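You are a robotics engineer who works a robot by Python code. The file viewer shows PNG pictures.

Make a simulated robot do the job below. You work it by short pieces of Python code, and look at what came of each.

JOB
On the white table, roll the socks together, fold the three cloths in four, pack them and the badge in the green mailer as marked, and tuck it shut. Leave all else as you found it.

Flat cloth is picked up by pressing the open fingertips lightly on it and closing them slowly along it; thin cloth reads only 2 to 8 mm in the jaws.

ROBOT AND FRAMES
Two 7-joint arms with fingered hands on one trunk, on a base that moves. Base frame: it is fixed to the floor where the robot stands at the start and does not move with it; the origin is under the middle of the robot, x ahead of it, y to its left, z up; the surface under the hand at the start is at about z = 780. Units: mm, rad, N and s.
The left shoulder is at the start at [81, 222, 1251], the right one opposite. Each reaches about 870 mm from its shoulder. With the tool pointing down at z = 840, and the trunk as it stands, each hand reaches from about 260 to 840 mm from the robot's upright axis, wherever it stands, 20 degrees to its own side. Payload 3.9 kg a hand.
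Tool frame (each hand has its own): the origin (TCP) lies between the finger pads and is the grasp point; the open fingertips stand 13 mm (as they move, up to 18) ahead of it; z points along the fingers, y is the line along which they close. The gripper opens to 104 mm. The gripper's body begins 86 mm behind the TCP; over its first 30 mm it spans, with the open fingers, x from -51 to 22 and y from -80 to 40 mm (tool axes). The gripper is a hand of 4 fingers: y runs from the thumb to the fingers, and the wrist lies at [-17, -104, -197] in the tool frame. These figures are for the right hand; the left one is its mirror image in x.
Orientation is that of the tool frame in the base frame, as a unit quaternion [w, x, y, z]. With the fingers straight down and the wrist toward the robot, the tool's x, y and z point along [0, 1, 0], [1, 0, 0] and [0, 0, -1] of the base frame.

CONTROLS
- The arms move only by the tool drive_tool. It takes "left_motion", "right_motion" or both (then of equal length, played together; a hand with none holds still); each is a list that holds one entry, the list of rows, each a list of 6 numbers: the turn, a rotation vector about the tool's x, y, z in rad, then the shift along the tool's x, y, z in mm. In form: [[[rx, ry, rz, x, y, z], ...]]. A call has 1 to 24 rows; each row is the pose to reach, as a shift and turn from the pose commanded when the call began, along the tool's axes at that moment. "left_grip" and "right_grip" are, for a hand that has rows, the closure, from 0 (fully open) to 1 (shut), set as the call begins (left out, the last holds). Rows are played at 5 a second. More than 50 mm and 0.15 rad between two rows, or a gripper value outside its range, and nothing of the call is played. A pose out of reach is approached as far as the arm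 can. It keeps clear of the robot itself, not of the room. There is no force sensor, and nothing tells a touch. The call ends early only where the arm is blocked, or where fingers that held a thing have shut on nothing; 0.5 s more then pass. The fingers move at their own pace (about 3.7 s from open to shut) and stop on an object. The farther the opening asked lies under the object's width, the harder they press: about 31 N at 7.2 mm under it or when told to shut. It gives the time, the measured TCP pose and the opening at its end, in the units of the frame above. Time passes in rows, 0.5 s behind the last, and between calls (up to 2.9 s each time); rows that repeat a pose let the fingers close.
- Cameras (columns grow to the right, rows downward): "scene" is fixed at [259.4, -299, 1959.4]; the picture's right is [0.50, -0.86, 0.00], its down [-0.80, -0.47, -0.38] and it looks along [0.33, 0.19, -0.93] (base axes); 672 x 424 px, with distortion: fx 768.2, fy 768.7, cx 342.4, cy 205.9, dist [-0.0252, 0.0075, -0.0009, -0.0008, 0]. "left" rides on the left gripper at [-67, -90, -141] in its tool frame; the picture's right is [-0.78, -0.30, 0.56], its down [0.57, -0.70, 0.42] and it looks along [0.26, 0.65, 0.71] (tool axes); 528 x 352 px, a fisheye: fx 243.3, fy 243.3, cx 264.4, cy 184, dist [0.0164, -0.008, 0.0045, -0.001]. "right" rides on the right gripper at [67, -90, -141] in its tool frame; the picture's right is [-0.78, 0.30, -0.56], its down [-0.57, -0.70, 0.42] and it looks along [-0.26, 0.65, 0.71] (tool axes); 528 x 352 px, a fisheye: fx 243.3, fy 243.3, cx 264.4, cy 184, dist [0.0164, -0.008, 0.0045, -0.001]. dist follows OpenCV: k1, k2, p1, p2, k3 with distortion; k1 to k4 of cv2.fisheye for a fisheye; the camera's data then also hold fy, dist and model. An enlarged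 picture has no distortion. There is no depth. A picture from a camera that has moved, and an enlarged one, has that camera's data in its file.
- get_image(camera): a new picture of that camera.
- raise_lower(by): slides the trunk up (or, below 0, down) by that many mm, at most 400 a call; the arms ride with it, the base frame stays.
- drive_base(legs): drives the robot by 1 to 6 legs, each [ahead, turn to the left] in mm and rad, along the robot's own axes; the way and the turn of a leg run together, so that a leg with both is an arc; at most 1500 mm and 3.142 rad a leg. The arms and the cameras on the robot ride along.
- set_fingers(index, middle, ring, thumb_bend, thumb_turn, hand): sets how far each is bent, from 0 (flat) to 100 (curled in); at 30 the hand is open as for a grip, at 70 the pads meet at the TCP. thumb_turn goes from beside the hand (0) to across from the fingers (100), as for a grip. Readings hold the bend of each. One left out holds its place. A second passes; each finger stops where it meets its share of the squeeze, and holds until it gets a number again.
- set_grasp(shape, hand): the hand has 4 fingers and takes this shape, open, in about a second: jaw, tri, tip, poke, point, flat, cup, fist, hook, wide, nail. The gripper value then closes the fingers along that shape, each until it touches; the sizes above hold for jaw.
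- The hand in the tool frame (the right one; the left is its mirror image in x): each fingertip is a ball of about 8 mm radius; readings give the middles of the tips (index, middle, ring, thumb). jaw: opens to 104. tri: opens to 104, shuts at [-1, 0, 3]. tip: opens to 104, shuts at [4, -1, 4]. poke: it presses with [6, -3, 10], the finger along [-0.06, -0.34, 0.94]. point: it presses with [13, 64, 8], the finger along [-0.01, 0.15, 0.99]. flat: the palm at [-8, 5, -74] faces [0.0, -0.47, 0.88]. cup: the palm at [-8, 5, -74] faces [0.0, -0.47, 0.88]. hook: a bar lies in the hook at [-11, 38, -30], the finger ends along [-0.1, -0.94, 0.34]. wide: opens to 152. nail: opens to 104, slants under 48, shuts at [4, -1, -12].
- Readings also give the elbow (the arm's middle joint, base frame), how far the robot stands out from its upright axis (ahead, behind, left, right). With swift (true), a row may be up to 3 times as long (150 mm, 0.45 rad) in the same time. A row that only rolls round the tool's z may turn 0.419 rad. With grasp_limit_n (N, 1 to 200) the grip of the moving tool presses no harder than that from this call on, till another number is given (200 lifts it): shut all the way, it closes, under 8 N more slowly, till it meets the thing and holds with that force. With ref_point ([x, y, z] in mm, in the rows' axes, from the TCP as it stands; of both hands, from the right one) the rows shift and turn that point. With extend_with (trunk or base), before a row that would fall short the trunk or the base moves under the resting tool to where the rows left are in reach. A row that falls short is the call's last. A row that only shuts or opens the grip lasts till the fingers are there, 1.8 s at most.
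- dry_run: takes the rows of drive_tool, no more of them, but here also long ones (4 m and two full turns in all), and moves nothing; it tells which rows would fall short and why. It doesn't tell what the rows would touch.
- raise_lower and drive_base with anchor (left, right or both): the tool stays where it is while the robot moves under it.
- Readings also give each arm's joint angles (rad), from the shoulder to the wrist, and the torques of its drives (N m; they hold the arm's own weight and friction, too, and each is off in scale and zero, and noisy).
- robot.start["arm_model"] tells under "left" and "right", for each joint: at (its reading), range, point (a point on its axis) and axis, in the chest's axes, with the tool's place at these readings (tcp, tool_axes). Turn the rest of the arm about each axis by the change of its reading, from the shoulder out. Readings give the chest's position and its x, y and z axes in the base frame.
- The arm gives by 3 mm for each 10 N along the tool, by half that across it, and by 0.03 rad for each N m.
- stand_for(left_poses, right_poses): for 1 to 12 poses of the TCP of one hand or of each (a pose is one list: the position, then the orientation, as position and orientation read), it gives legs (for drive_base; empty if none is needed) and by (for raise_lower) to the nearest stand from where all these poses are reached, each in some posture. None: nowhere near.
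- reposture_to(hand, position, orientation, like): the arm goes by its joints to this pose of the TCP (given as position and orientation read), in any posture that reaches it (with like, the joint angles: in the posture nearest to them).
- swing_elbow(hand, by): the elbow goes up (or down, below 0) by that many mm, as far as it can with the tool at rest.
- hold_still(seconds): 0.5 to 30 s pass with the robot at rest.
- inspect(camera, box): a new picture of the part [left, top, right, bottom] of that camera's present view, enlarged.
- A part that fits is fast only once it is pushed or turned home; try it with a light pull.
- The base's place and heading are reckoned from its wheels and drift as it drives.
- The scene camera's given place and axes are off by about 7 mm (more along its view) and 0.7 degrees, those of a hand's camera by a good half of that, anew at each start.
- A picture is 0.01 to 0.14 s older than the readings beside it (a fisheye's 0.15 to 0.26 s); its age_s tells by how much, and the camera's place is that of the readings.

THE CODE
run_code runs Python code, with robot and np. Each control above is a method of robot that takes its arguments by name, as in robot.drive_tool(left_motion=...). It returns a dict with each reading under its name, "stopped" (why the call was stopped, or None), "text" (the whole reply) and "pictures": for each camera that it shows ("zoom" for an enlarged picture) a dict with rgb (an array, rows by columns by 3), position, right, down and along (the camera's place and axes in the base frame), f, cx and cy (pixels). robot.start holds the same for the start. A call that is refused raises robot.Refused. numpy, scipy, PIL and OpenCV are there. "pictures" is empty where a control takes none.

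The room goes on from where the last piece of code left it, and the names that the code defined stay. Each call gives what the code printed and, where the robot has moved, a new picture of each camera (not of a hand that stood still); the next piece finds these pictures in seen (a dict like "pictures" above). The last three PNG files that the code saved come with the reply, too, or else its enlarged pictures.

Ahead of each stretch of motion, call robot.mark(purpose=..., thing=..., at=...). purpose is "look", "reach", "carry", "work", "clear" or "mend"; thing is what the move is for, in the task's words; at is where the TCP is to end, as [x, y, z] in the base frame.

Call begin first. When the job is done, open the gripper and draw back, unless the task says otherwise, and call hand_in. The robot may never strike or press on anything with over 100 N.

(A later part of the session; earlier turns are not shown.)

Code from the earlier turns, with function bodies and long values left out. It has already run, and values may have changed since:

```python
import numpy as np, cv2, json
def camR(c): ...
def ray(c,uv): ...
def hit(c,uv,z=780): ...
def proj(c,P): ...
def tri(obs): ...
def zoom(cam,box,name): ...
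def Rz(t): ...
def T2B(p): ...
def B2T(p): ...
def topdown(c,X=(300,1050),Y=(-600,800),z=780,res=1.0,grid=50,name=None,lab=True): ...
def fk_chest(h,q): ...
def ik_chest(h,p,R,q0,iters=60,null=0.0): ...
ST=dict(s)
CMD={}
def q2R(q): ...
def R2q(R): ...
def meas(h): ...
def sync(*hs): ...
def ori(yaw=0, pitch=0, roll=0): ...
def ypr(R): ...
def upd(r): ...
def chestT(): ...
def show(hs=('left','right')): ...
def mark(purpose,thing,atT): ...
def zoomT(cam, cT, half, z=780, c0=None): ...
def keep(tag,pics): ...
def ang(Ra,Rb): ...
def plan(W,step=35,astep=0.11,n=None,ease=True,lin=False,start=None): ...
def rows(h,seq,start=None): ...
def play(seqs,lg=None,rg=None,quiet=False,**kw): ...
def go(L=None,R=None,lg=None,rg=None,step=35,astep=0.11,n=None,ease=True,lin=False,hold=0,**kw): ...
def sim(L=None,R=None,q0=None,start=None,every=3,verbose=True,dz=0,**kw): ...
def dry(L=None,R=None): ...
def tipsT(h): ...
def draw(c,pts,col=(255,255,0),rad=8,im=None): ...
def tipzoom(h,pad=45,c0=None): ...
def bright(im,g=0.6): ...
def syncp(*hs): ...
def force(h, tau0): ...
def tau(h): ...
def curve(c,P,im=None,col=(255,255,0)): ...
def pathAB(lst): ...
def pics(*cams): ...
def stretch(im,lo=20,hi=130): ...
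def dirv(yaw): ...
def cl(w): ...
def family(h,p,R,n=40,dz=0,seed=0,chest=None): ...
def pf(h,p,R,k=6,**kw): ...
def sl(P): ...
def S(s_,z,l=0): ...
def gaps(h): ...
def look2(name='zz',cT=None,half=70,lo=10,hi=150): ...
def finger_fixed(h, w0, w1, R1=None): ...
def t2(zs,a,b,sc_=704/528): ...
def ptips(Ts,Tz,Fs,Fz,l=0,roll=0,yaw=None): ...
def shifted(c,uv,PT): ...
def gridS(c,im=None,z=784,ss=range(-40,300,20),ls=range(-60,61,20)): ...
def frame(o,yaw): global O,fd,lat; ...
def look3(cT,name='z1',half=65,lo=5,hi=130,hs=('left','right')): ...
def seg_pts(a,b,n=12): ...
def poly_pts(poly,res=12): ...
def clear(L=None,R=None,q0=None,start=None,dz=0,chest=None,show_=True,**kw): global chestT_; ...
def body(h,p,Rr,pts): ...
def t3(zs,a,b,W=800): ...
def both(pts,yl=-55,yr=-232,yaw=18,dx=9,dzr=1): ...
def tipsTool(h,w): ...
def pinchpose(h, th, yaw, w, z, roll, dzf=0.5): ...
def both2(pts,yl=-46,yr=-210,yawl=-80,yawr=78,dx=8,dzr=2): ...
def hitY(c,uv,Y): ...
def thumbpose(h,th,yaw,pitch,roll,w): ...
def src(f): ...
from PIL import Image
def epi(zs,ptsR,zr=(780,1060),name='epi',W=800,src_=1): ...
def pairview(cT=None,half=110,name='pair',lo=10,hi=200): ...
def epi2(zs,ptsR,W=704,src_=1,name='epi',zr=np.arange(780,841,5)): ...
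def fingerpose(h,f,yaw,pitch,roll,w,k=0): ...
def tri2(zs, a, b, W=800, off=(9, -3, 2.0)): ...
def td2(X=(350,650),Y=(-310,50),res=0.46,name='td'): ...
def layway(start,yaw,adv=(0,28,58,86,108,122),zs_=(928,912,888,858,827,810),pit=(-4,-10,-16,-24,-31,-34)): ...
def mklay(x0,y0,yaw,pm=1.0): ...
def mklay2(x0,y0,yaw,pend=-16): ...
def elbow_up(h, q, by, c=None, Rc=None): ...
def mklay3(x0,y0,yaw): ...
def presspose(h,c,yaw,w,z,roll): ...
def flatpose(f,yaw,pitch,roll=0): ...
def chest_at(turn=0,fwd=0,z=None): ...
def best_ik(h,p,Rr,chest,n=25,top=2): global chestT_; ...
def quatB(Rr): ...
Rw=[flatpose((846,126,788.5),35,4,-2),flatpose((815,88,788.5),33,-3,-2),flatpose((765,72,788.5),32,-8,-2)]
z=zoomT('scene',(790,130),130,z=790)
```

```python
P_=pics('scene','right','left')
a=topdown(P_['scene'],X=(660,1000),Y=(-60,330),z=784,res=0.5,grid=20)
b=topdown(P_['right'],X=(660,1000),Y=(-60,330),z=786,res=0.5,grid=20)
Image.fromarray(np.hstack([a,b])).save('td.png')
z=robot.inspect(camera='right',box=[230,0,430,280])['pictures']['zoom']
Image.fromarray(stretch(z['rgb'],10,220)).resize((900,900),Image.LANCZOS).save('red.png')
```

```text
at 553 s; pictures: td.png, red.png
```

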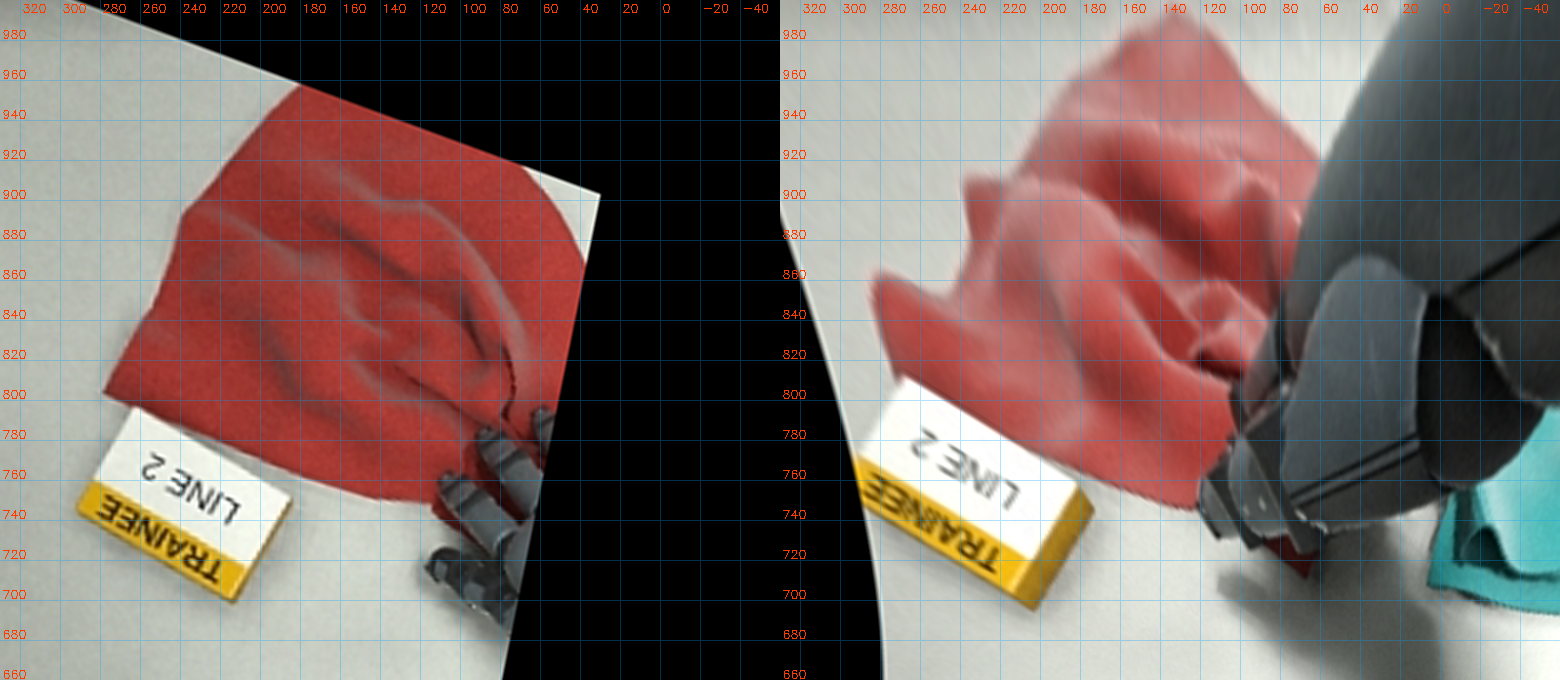

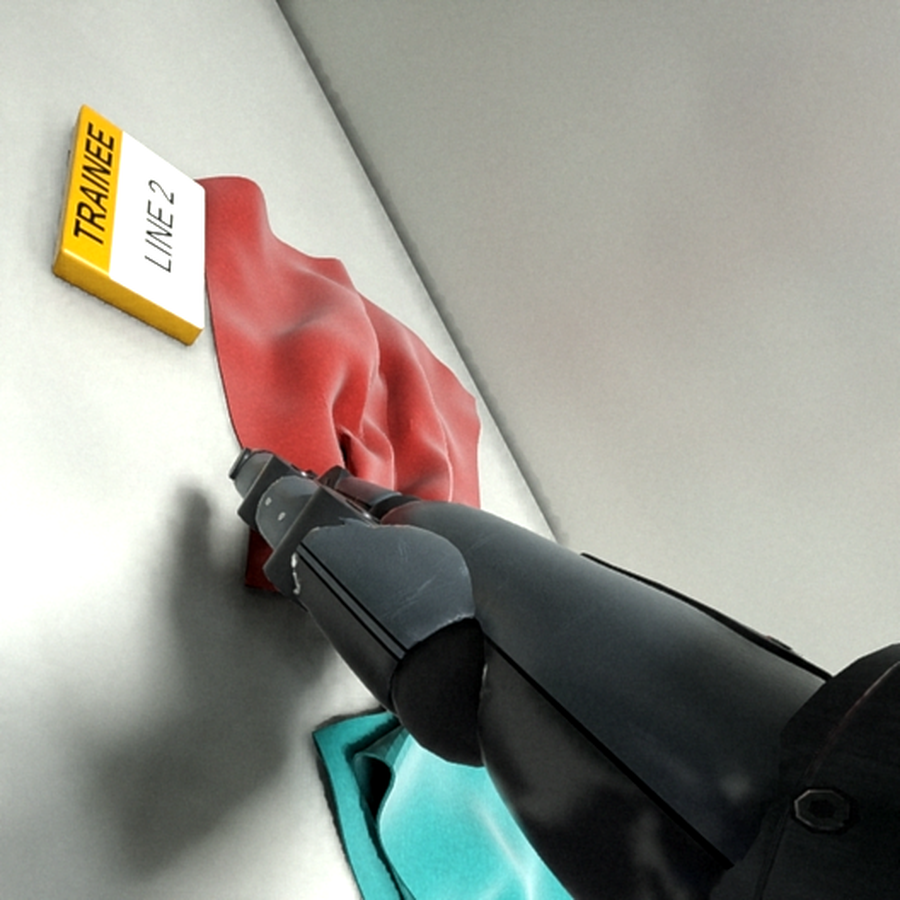

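```python
Rw=[flatpose((765,72,830),33,-8,-2),((728,70,850),ori(48,3,-5))]
clear(None,Rw)
mark('reach','red cloth corner',(745,90,795))
r=go(R=Rw,step=30)
r=upd(robot.set_grasp(shape='jaw',hand='right'))
P_=pics('scene','right')
z=zoomT('right',(760,80),85,z=786,c0=P_['right'])
Image.fromarray(stretch(z['rgb'],10,220)).resize((900,900),Image.LANCZOS).save('red.png')
topdown(z,X=(670,880),Y=(-30,190),z=786,res=0.25,grid=20,name='td')
```

```text
right n 6 ikerr 0.0 margin 0.76 (2, 5) {'lid': (57, 'cam', 0), 'walls': (148, 'cam', 0), 'cab': (509, 'cam', 0)} q [1.32, 0.36, -1.39, 1.32, 0.96, -0.78, 0.54] elb [ 447.5 -298.5 1086.5]
arms (80, 'fing', 'cam', 1)
right p [727.9  70.3 849.7] ypr [48.   2.9 -5. ] w 96.0 dcmd [-0.1  0.3 -0.3] elb [ 447.7 -298.3 1083.1] q [1.31, 0.35, -1.37, 1.32, 0.96, -0.79, 0.53]
chest [  81.1  -62.9 1139.2] head -1.4 t 554.2 stopped None
at 555 s; pictures: scene, right, red.png, td.png
```

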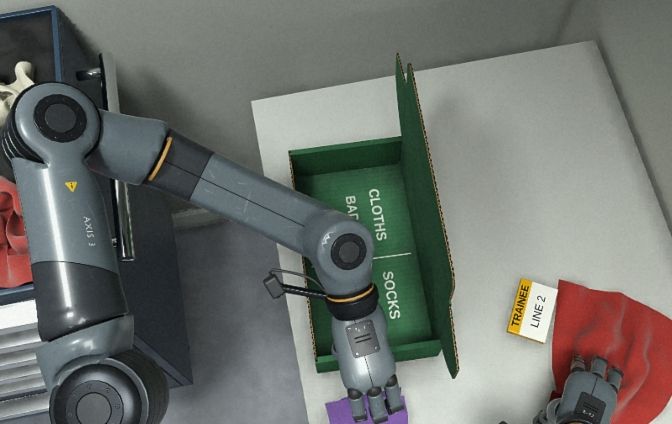

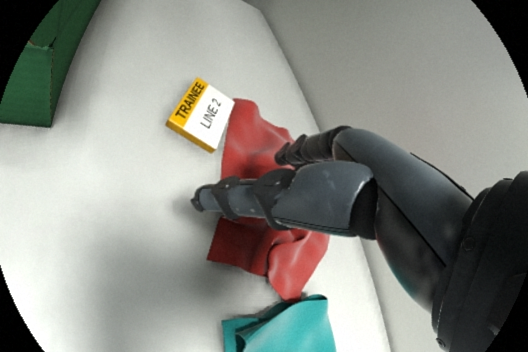

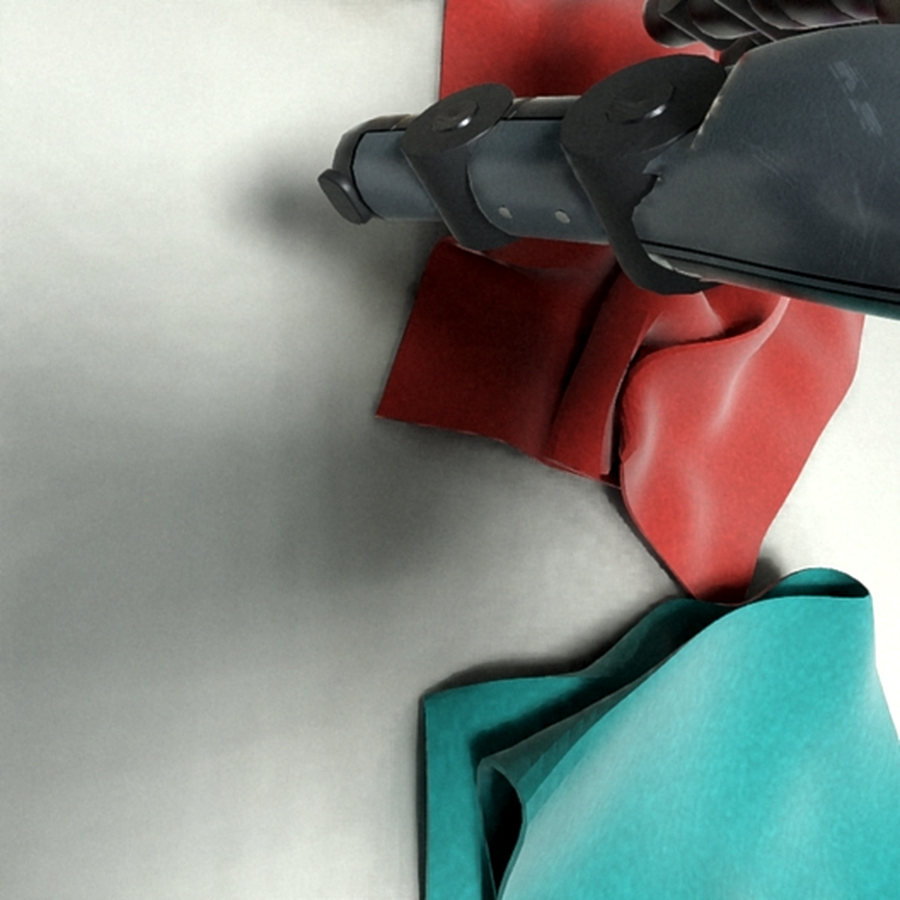

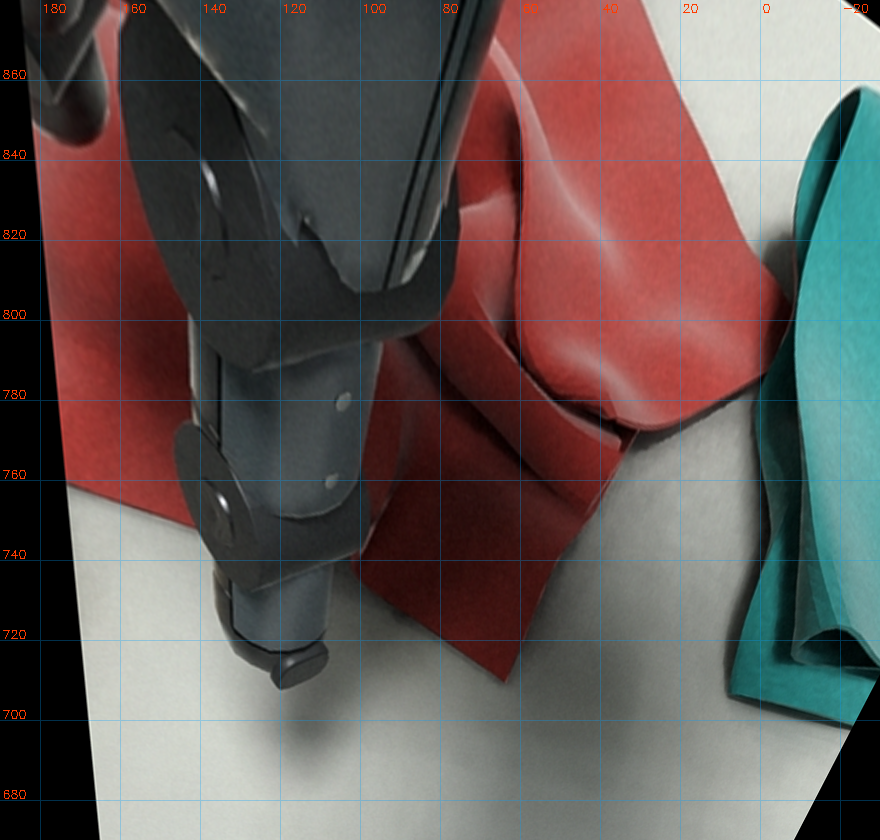

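```python
p,Rr=pinchpose('right',(730,64),53,31,789.0,-7,dzf=0.3)
print(p,ypr(Rr)); print((tipsTool('right',31)@Rr.T+p).round(1))
Rw=[(p+[-6,-6,30],Rr),(p,Rr)]
clear(None,Rw); t=dry(None,Rw)
if 'every row is in reach' in t:
    mark('reach','red cloth corner',p)
    r=go(R=Rw[:1],rg=cl(31),n=9,quiet=True)
    r=go(R=Rw[1:],n=4)
    print(tipsT('right').round(1))
    z=zoomT('right',(745,85),48,z=788)
    Image.fromarray(stretch(z['rgb'],5,170)).resize((900,900),Image.LANCZOS).save('red.png')
```

```text
[744.   83.2 792.9] [53.   1.8 -7. ]
[[751.2 106.9 789.3]
 [767.7  94.9 790.9]
 [782.9  82.  797.2]
 [730.   64.  789. ]]
right n 2 ikerr 0.1 margin 0.59 (2, 1) {'lid': (66, 'cam', 0), 'walls': (132, 'cam', 1), 'cab': (539, 'cam', 0)} q [1.29, 0.19, -1.43, 1.04, 1.05, -0.66, 0.32] elb [ 440.4 -254.8 1064.3]
arms (113, 'fing', 'cam', 0)
every row is in reach
right fingertips at the last pose, as now bent (base frame): [[615.0, -485.0, 791.0], [619.0, -509.0, 792.0], [625.0, -531.0, 801.0], [503.0, -496.0, 786.0]]
right p [743.4  83.1 797.3] ypr [52.7  1.7 -7.2] w 30.4 dcmd [-0.6 -0.1  4.4] elb [ 441.4 -254.2 1067. ] q [1.3, 0.19, -1.44, 1.04, 1.05, -0.67, 0.32]
chest [  79.3  -63.6 1140.5] head -1.4 t 558.5 stopped None
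[[749.7 106.9 792.6]
 [766.2  94.7 795.1]
 [781.7  83.  802.3]
 [728.9  62.7 793.7]]
at 558 s; pictures: scene, right, red.png
```

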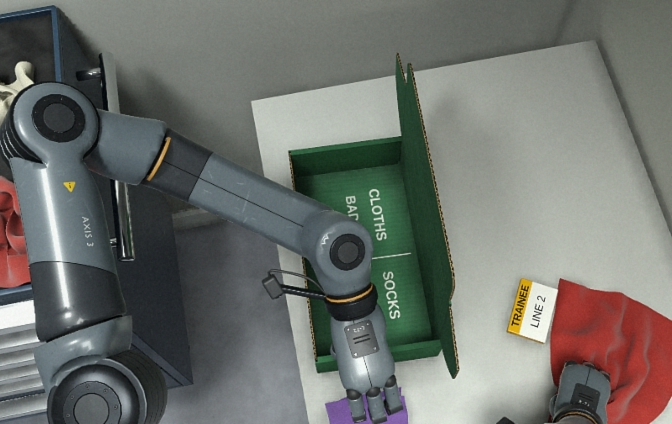

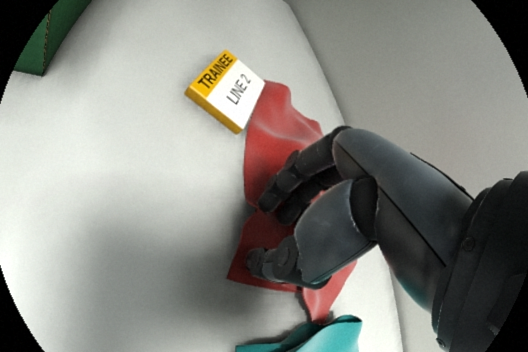

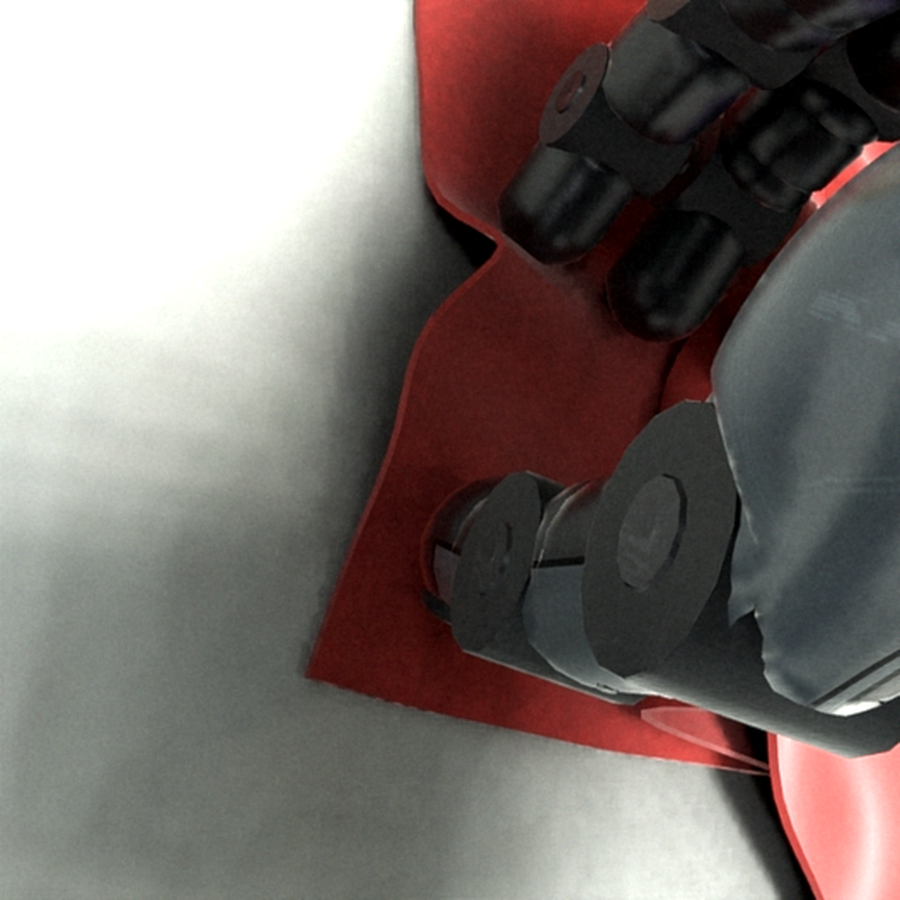

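```python
p,Rr=CMD['right']; p2=p+[0,0,1.2]
r=go(R=[(p2,Rr)],n=1,hold=5,rg=1.0,grasp_limit_n=10)
print(tipsT('right').round(1),gaps('right'))
z=zoomT('right',(745,85),48,z=792)
Image.fromarray(stretch(z['rgb'],5,170)).resize((900,900),Image.LANCZOS).save('red.png')
```

```text
right p [743.4  84.1 797.8] ypr [52.8  1.9 -7.1] w 0.0 dcmd [-0.6  0.9  3.7] elb [ 441.7 -255.6 1066.9] q [1.3, 0.19, -1.43, 1.05, 1.04, -0.67, 0.33]
chest [  80.3  -63.3 1140.3] head -1.4 t 560.1 stopped None
[[740.9  90.6 792.7]
 [752.9  78.  795. ]
 [767.1  66.7 800. ]
 [739.7  76.5 793.6]] [-1.7 -2.6 13.8]
at 560 s; pictures: scene, right, red.png
```

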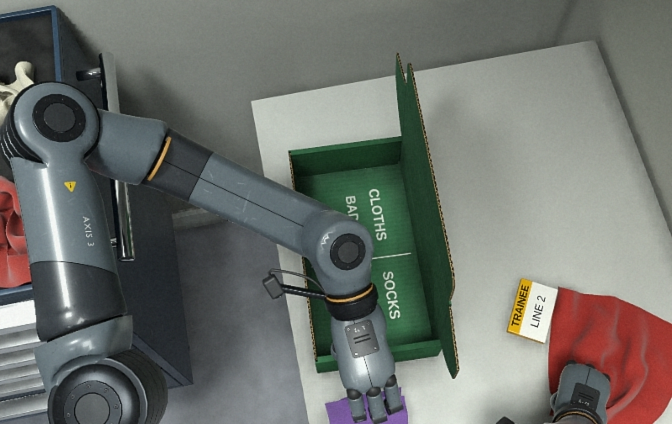

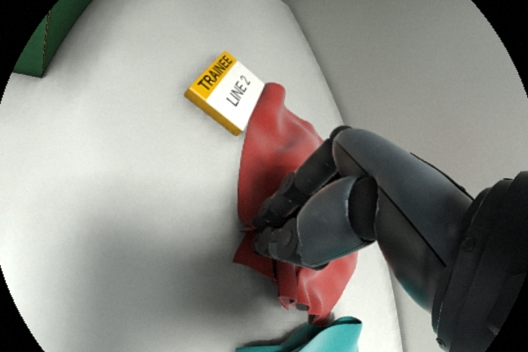

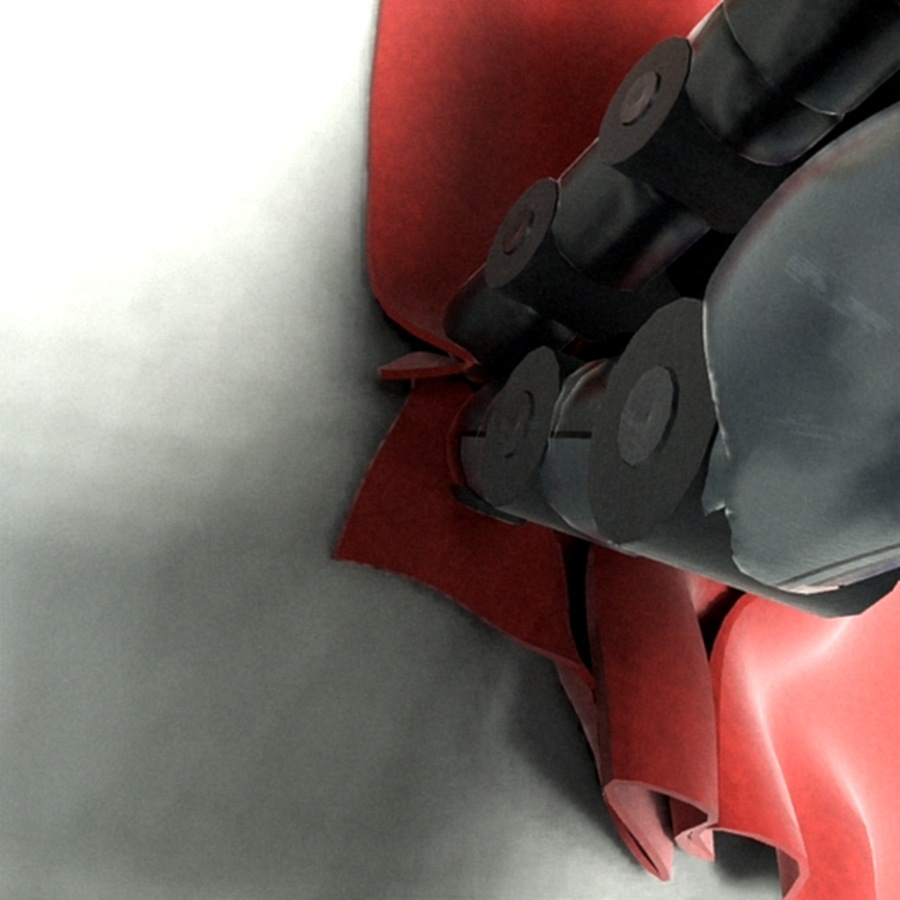

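```python
Rw=[((738,84,850),ori(53,2,-5)),((700,66,893),ori(55,4,0))]
clear(None,Rw)
mark('carry','red cloth',(400,-235,815))
r=go(R=Rw,step=22)
P_=pics('scene','right')
z=robot.inspect(camera='right',box=[170,90,400,350])['pictures']['zoom']
Image.fromarray(stretch(z['rgb'],10,220)).resize((900,900),Image.LANCZOS).save('red.png')
topdown(P_['scene'],X=(640,1000),Y=(0,330),z=784,res=0.5,grid=20,name='td')
```

```text
right n 5 ikerr 0.0 margin 0.62 (2, 0) {'lid': (64, 'cam', 1), 'walls': (140, 'cam', 0), 'cab': (541, 'cam', 0)} q [1.32, 0.47, -1.3, 1.48, 1.16, -0.8, 0.37] elb [ 446.7 -330.1 1102. ]
arms (110, 'fing', 'cam', 3)
right p [700.3  66.3 892.7] ypr [55.   4.3 -0.3] w 0.0 dcmd [ 0.3  0.3 -0.3] elb [ 447.5 -331.7 1101.9] q [1.33, 0.48, -1.31, 1.49, 1.15, -0.79, 0.39]
chest [  81.4  -63.  1139.5] head -1.4 t 562.1 stopped None
at 563 s; pictures: scene, right, red.png, td.png
```

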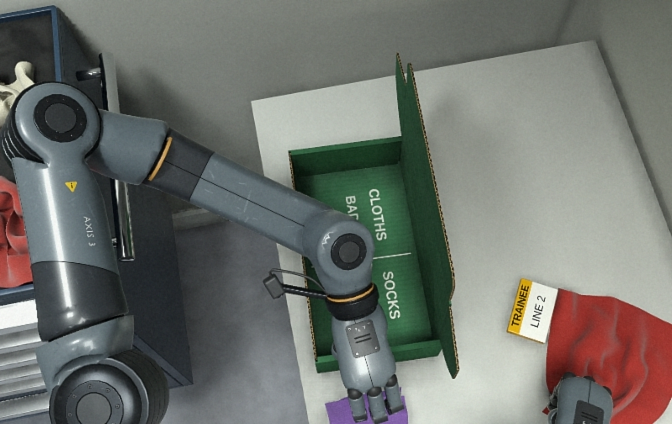

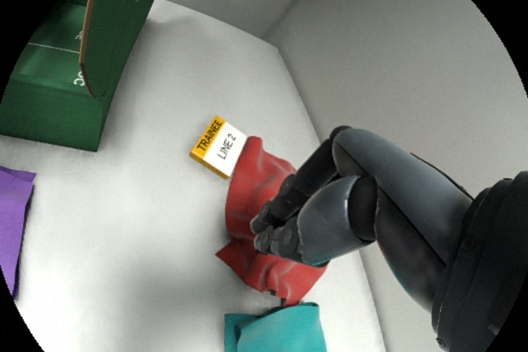

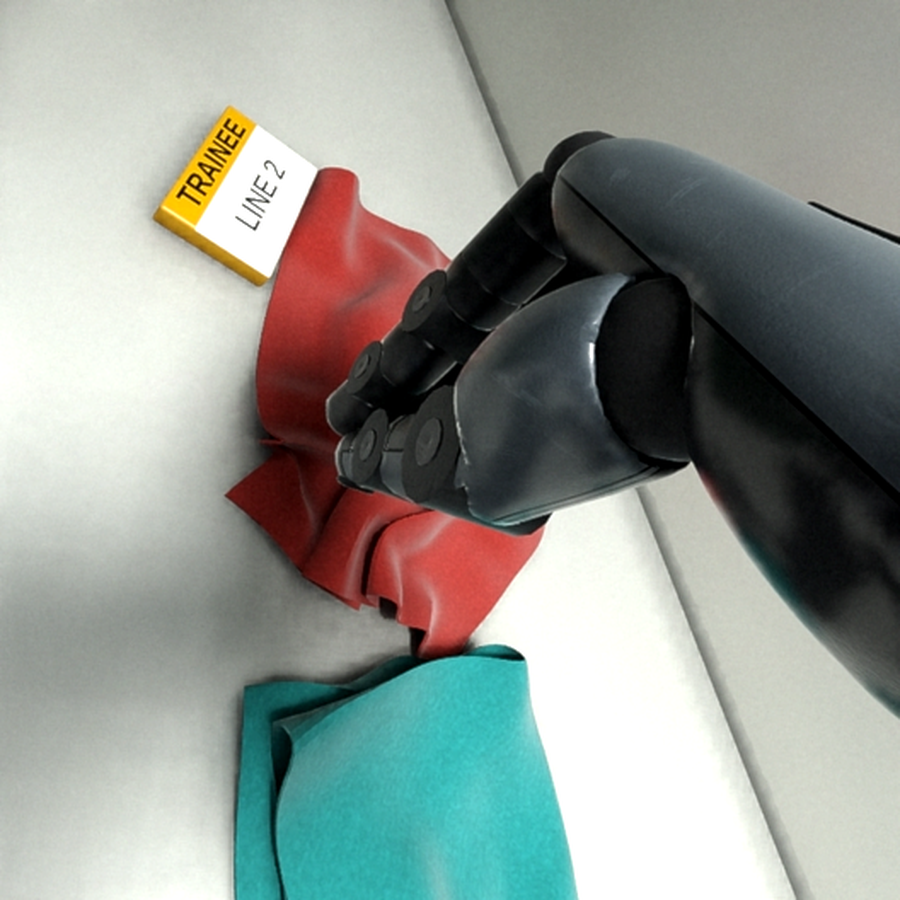

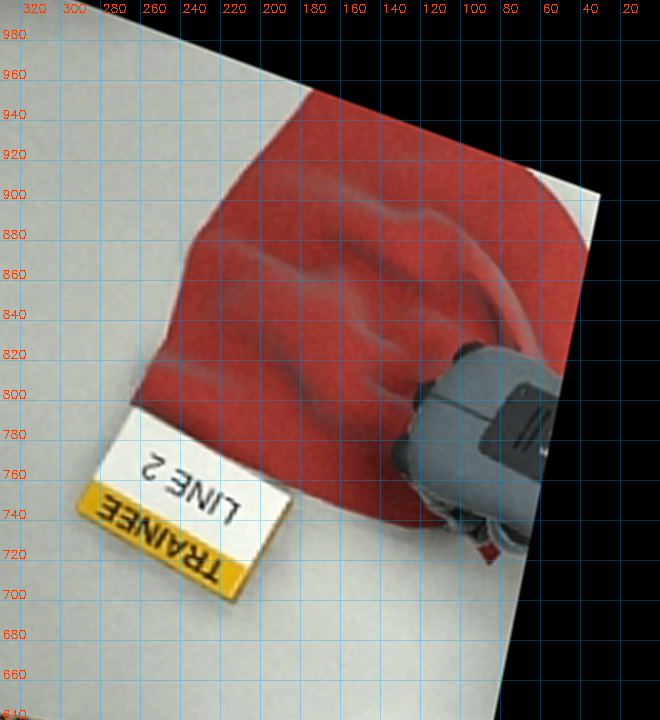

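```python
z=zoomT('right',(748,85),55,z=786)
a=np.array(Image.fromarray(stretch(z['rgb'],5,190)).resize((800,800),Image.LANCZOS))
b=topdown(z,X=(690,830),Y=(10,150),z=786,res=0.175,grid=20)
Image.fromarray(np.hstack([a,stretch(b,5,190)[:800]])).save('td.png')
```

```text
at 565 s; pictures: td.png
```

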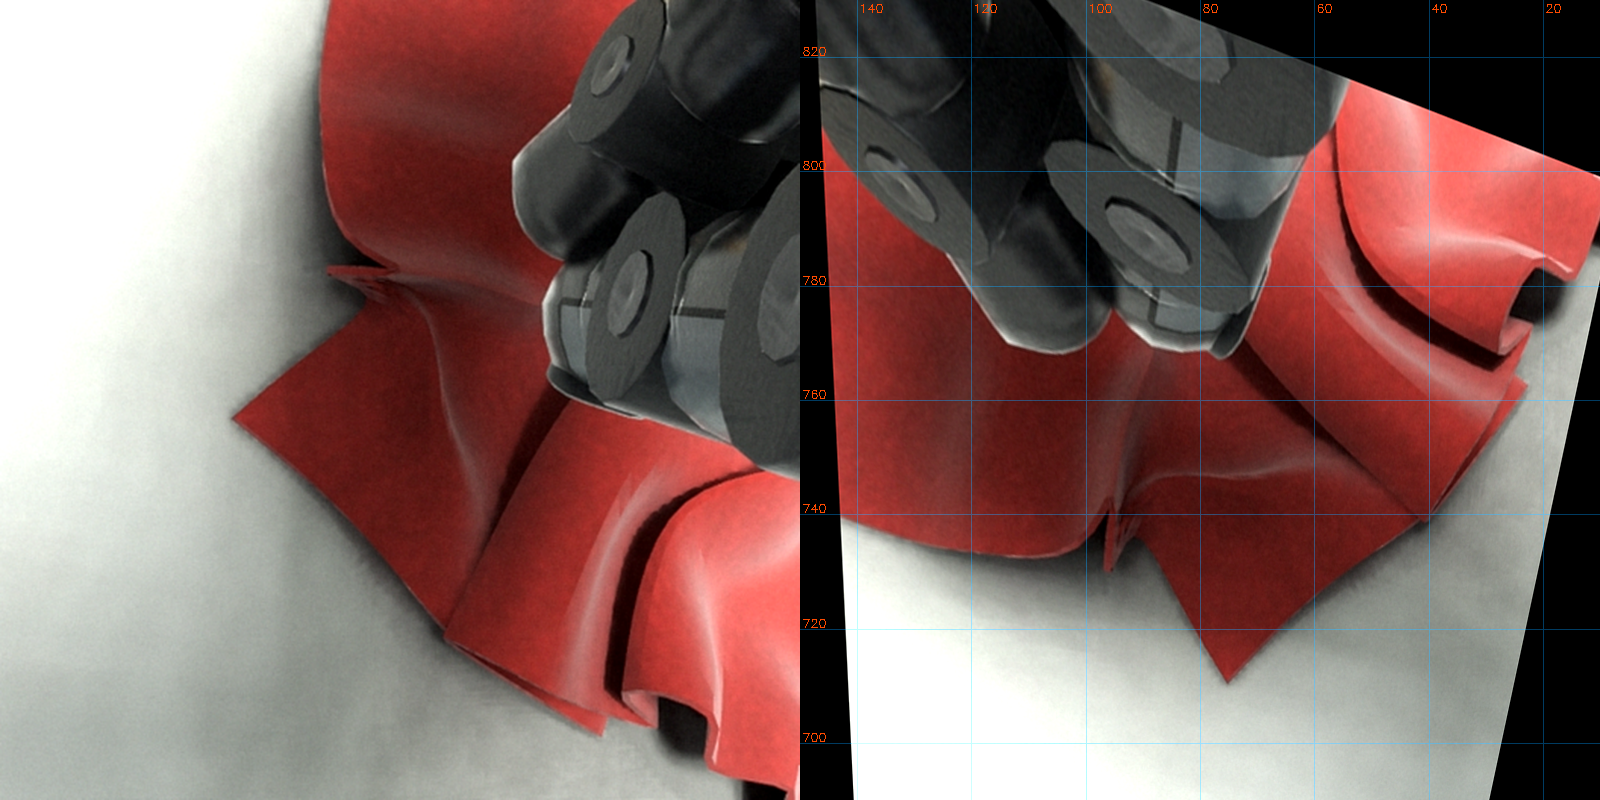

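```python
Rw=[thumbpose('right',(729,72,822),58,12,-5,35),thumbpose('right',(730,72,790.5),58,12,-5,35),thumbpose('right',(716,57,790.5),58,12,-5,35),thumbpose('right',(700,40,790.5),58,11,-6,35)]
clear(None,Rw)
mark('mend','red cloth corner',Rw[-1][0])
r=go(R=Rw[:1],rg=cl(35),n=6,quiet=True)
r=go(R=Rw[1:2],n=3,quiet=True)
r=go(R=Rw[2:],n=4)
print(tipsT('right').round(1))
z=zoomT('right',(725,70),55,z=786)
a=np.array(Image.fromarray(stretch(z['rgb'],5,190)).resize((800,800),Image.LANCZOS))
b=topdown(z,X=(665,805),Y=(0,140),z=786,res=0.175,grid=20)
Image.fromarray(np.hstack([a,stretch(b,5,190)[:800]])).save('td.png')
```

```text
right n 6 ikerr 0.0 margin 0.67 (2, 3) {'lid': (77, 'cam', 1), 'walls': (147, 'cam', 3), 'cab': (542, 'cam', 5)} q [1.13, 0.42, -1.39, 1.38, 0.82, -0.54, 0.4] elb [ 429.1 -331.9 1040.4]
arms (111, 'fing', 'cam', 0)
right p [712.6  62.8 802. ] ypr [57.9 11.3 -6.1] w 33.0 dcmd [-0.3  1.6  3.4] elb [ 428.5 -332.2 1039. ] q [1.13, 0.42, -1.37, 1.39, 0.81, -0.55, 0.41]
chest [  80.3  -63.4 1139.4] head -1.4 t 569.0 stopped None
[[718.6  89.1 801.7]
 [735.8  77.1 804.2]
 [752.3  66.8 809.4]
 [700.2  43.4 794.4]]
at 569 s; pictures: scene, right, td.png
```

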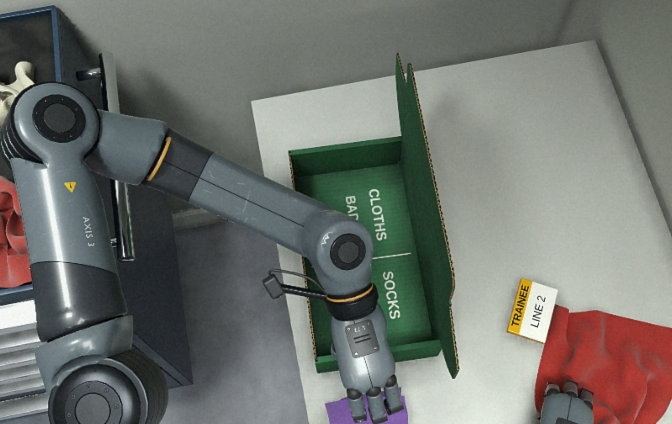

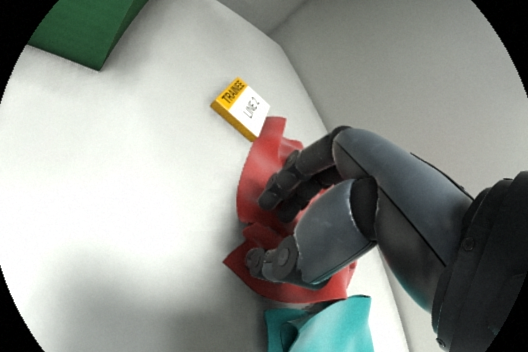

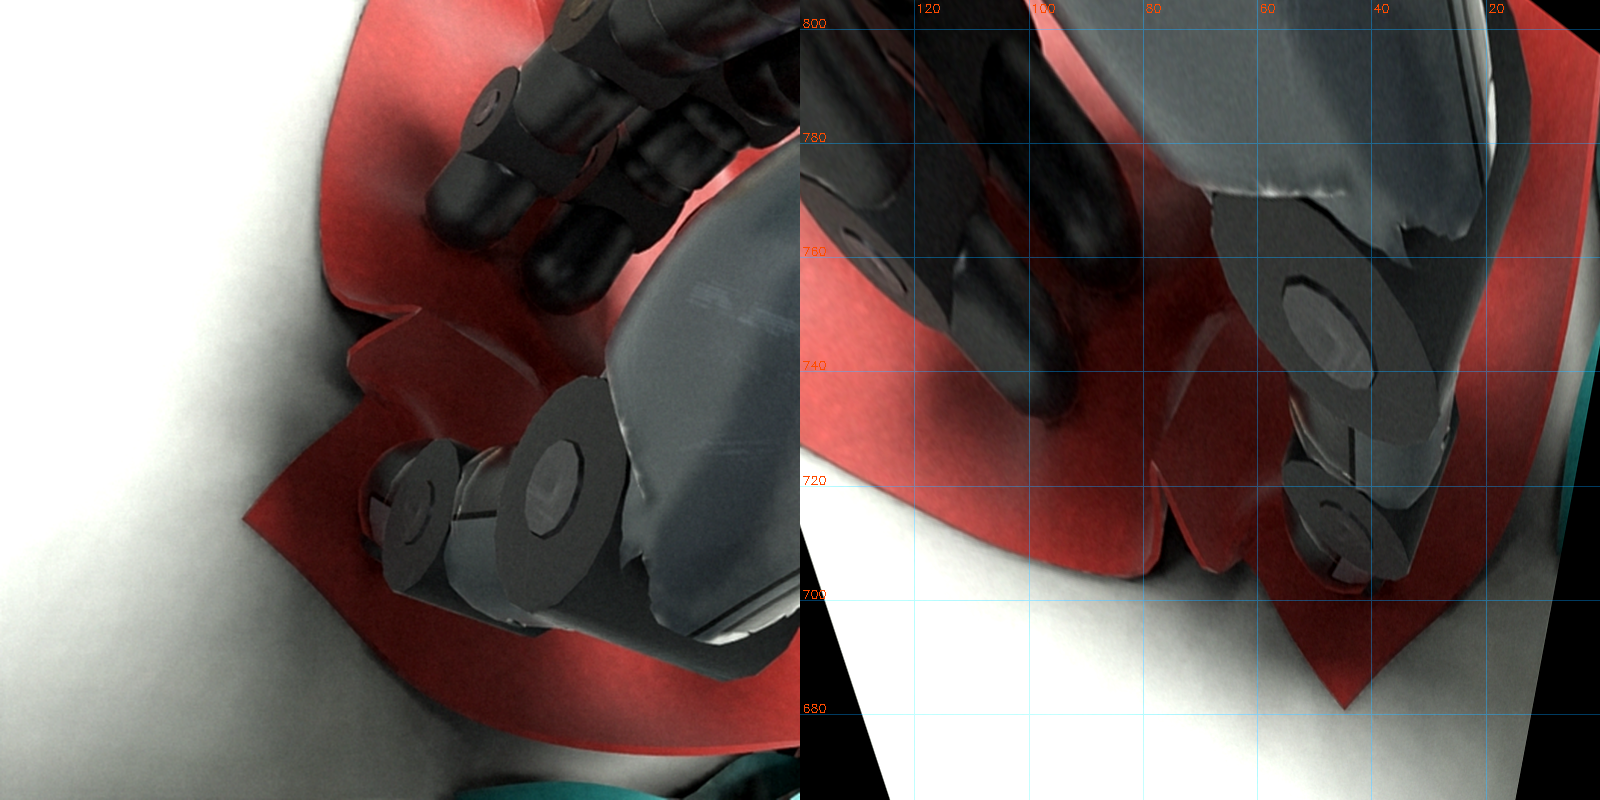

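```python
p,Rr=pinchpose('right',(700,42),56,35,790.0,-5,dzf=0.3)
mark('reach','red cloth corner',p)
r=go(R=[(p,Rr)],n=3,ease=False)
z0=zoomT('right',(718,66),45,z=790)
r=go(R=[(p,Rr)],n=1,hold=6,rg=1.0,grasp_limit_n=12)
print(tipsT('right').round(1),gaps('right'))
z=zoomT('right',(718,66),45,z=790)
Image.fromarray(np.hstack([stretch(z0['rgb'],5,170),stretch(z['rgb'],5,170)])).resize((1600,800),Image.LANCZOS).save('red.png')
```

```text
right p [714.3  65.2 797.5] ypr [55.9  1.4 -5.3] w 36.2 dcmd [0.1 1.7 3.7] elb [ 441.8 -297.3 1064.9] q [1.26, 0.34, -1.43, 1.27, 1.03, -0.69, 0.34]
chest [  80.4  -63.1 1139.3] head -1.4 t 570.2 stopped None
right p [713.7  64.8 797.9] ypr [55.9  1.8 -5.3] w 0.0 dcmd [-0.5  1.3  4.1] elb [ 442.  -298.7 1065. ] q [1.25, 0.34, -1.43, 1.28, 1.02, -0.69, 0.35]
chest [  80.1  -63.5 1139.3] head -1.4 t 573.3 stopped None
[[710.8  72.  792.6]
 [725.4  62.2 795.5]
 [738.4  49.5 799.4]
 [708.   54.1 793.9]] [ 2.1  3.2 15.2]
at 573 s; pictures: scene, right, red.png
```

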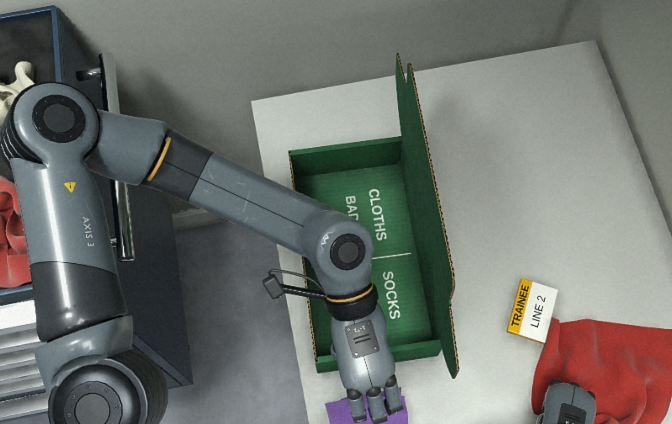

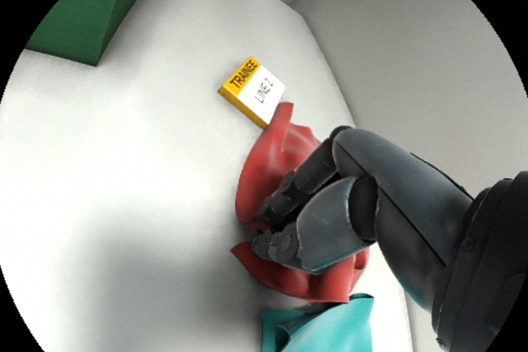

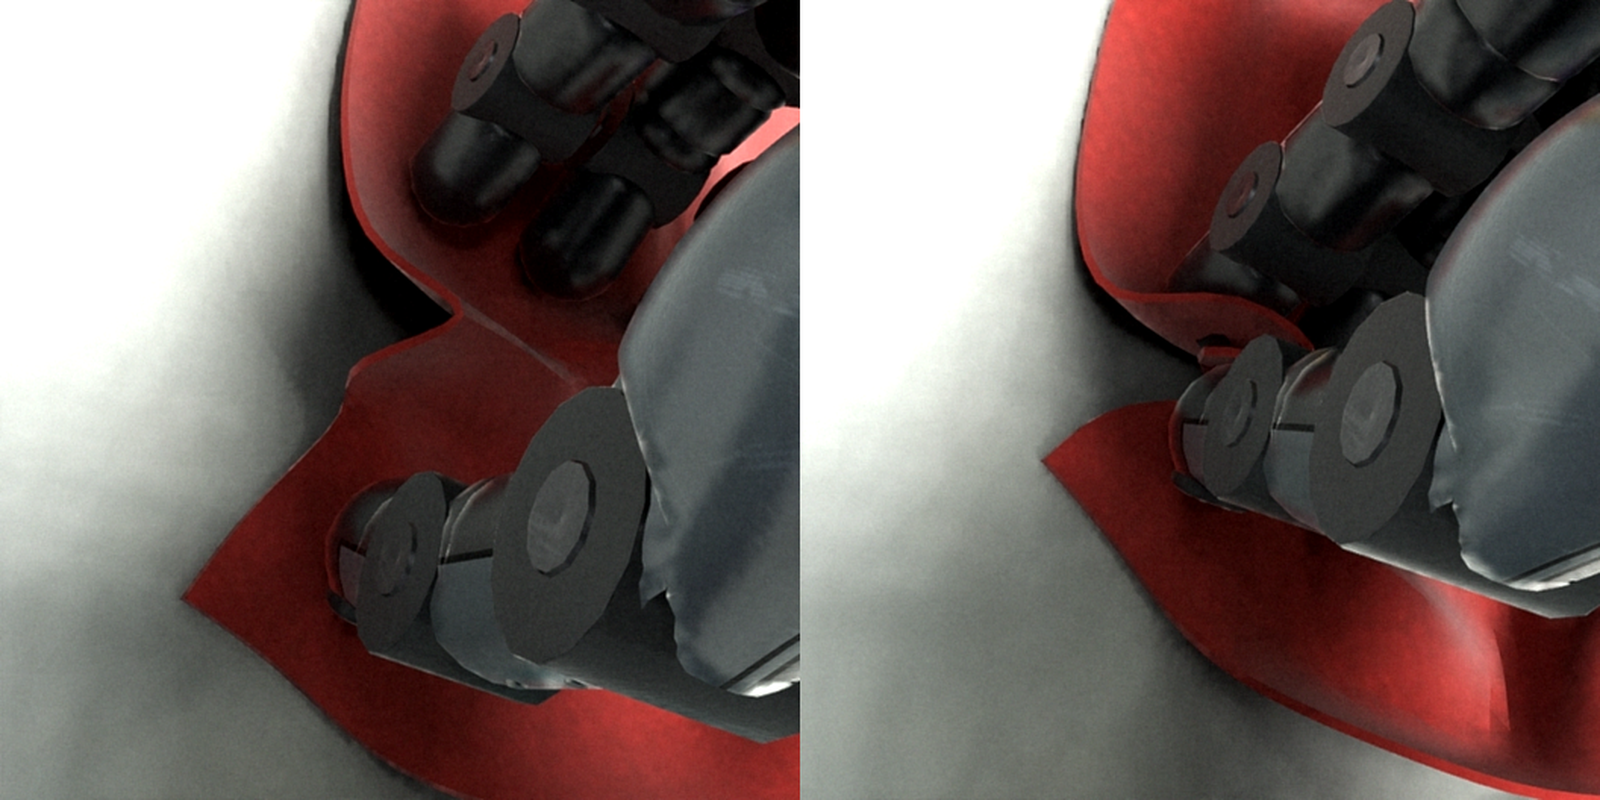

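```python
Rw=[((712,68,840),ori(56,2,-4)),((688,66,880),ori(57,4,0))]
mark('carry','red cloth',(400,-235,815))
r=go(R=Rw,step=20)
print(gaps('right'))
P_=pics('scene','right','left')
z=robot.inspect(camera='right',box=[170,90,420,350])['pictures']['zoom']
Image.fromarray(stretch(z['rgb'],10,220)).resize((900,900),Image.LANCZOS).save('red.png')
topdown(P_['scene'],X=(640,1000),Y=(0,330),z=784,res=0.5,grid=20,name='td')
```

```text
right p [687.1  66.  879.3] ypr [57.   4.  -0.1] w 0.0 dcmd [-0.9 -0.  -0.7] elb [ 444.5 -336.9 1091.9] q [1.29, 0.49, -1.3, 1.52, 1.14, -0.79, 0.36]
chest [  81.3  -63.4 1139.1] head -1.4 t 575.0 stopped None
[ 3.   5.  14.6]
at 575 s; pictures: scene, right, red.png, td.png
```

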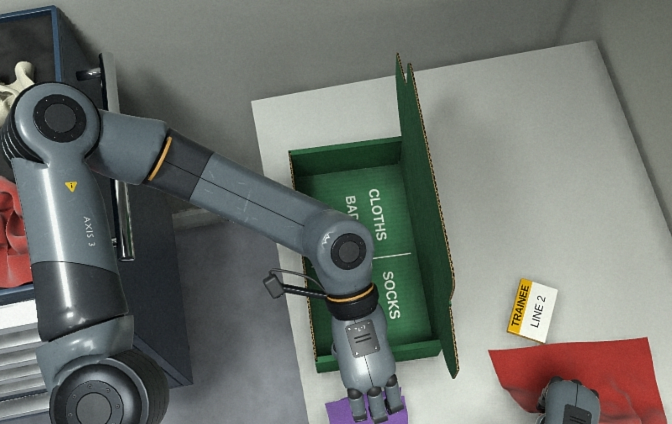

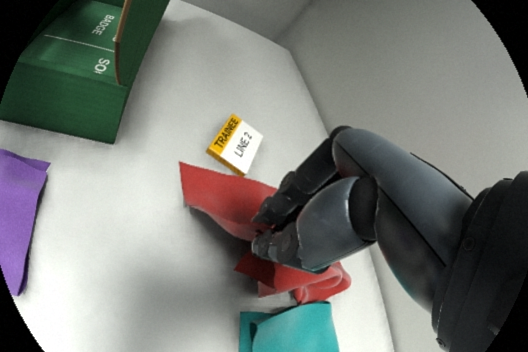

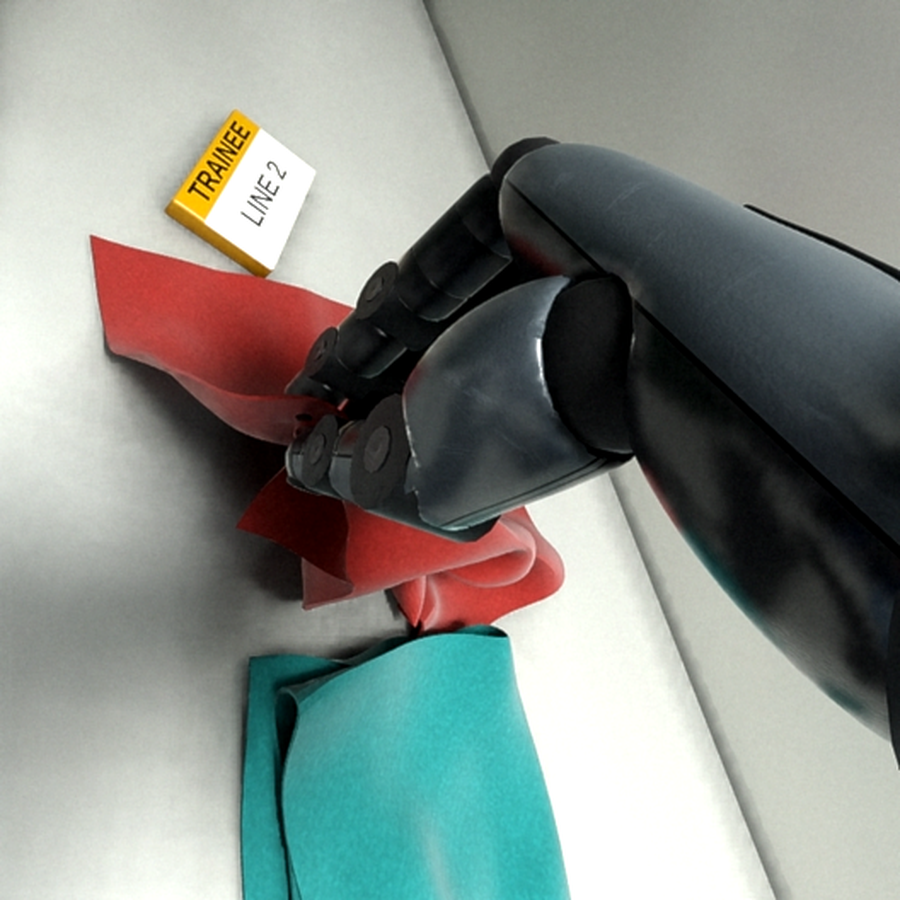

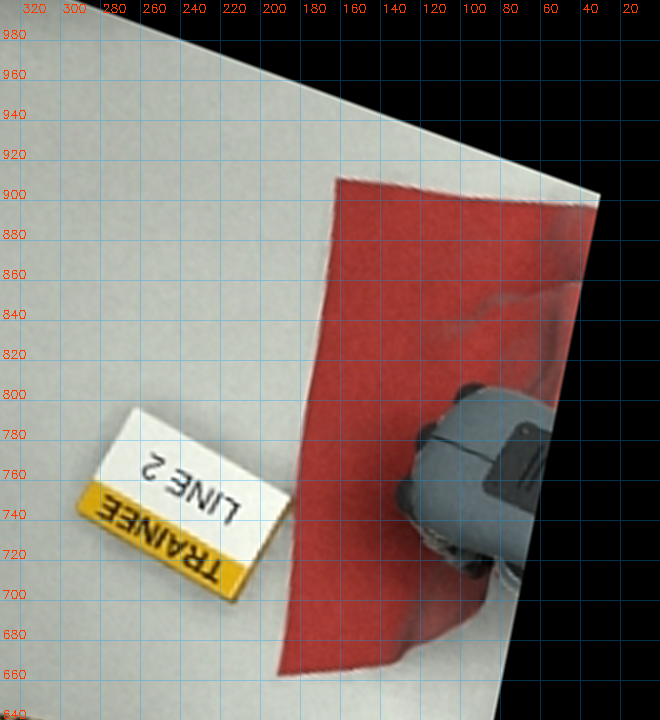

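```python
Rw=[((645,38,890),ori(60,5,0)),((615,-25,895),ori(66,6,0)),((590,-68,895),ori(70,8,0))]
clear(None,Rw)
r=go(R=Rw,step=22)
print(gaps('right'))
P_=td2(X=(440,900),Y=(-200,220),res=0.55)
z=robot.inspect(camera='left',box=[130,130,420,350])['pictures']['zoom']
Image.fromarray(stretch(z['rgb'],10,220)).resize((900,900),Image.LANCZOS).save('red.png')
```

```text
right n 6 ikerr 0.0 margin 0.4 (4, 5) {'lid': (92, 'cam', 0), 'walls': (149, 'fing', 0), 'cab': (532, 'cam', 0)} q [1.11, 1.06, -1.23, 2.12, 1.35, -0.68, 0.04] elb [ 368.2 -489.2 1115.2]
arms (101, 'fing', 'cam', 0)
right p [589.1 -67.6 894.6] ypr [69.9  8.2 -0.2] w 0.0 dcmd [-0.9  0.4 -0.4] elb [ 367.4 -490.4 1114.9] q [1.11, 1.07, -1.23, 2.12, 1.34, -0.67, 0.05]
chest [  81.4  -63.3 1139.6] head -1.4 t 577.4 stopped None
[ 1.1  2.4 14.2]
at 577 s; pictures: scene, right, td.png, red.png
```

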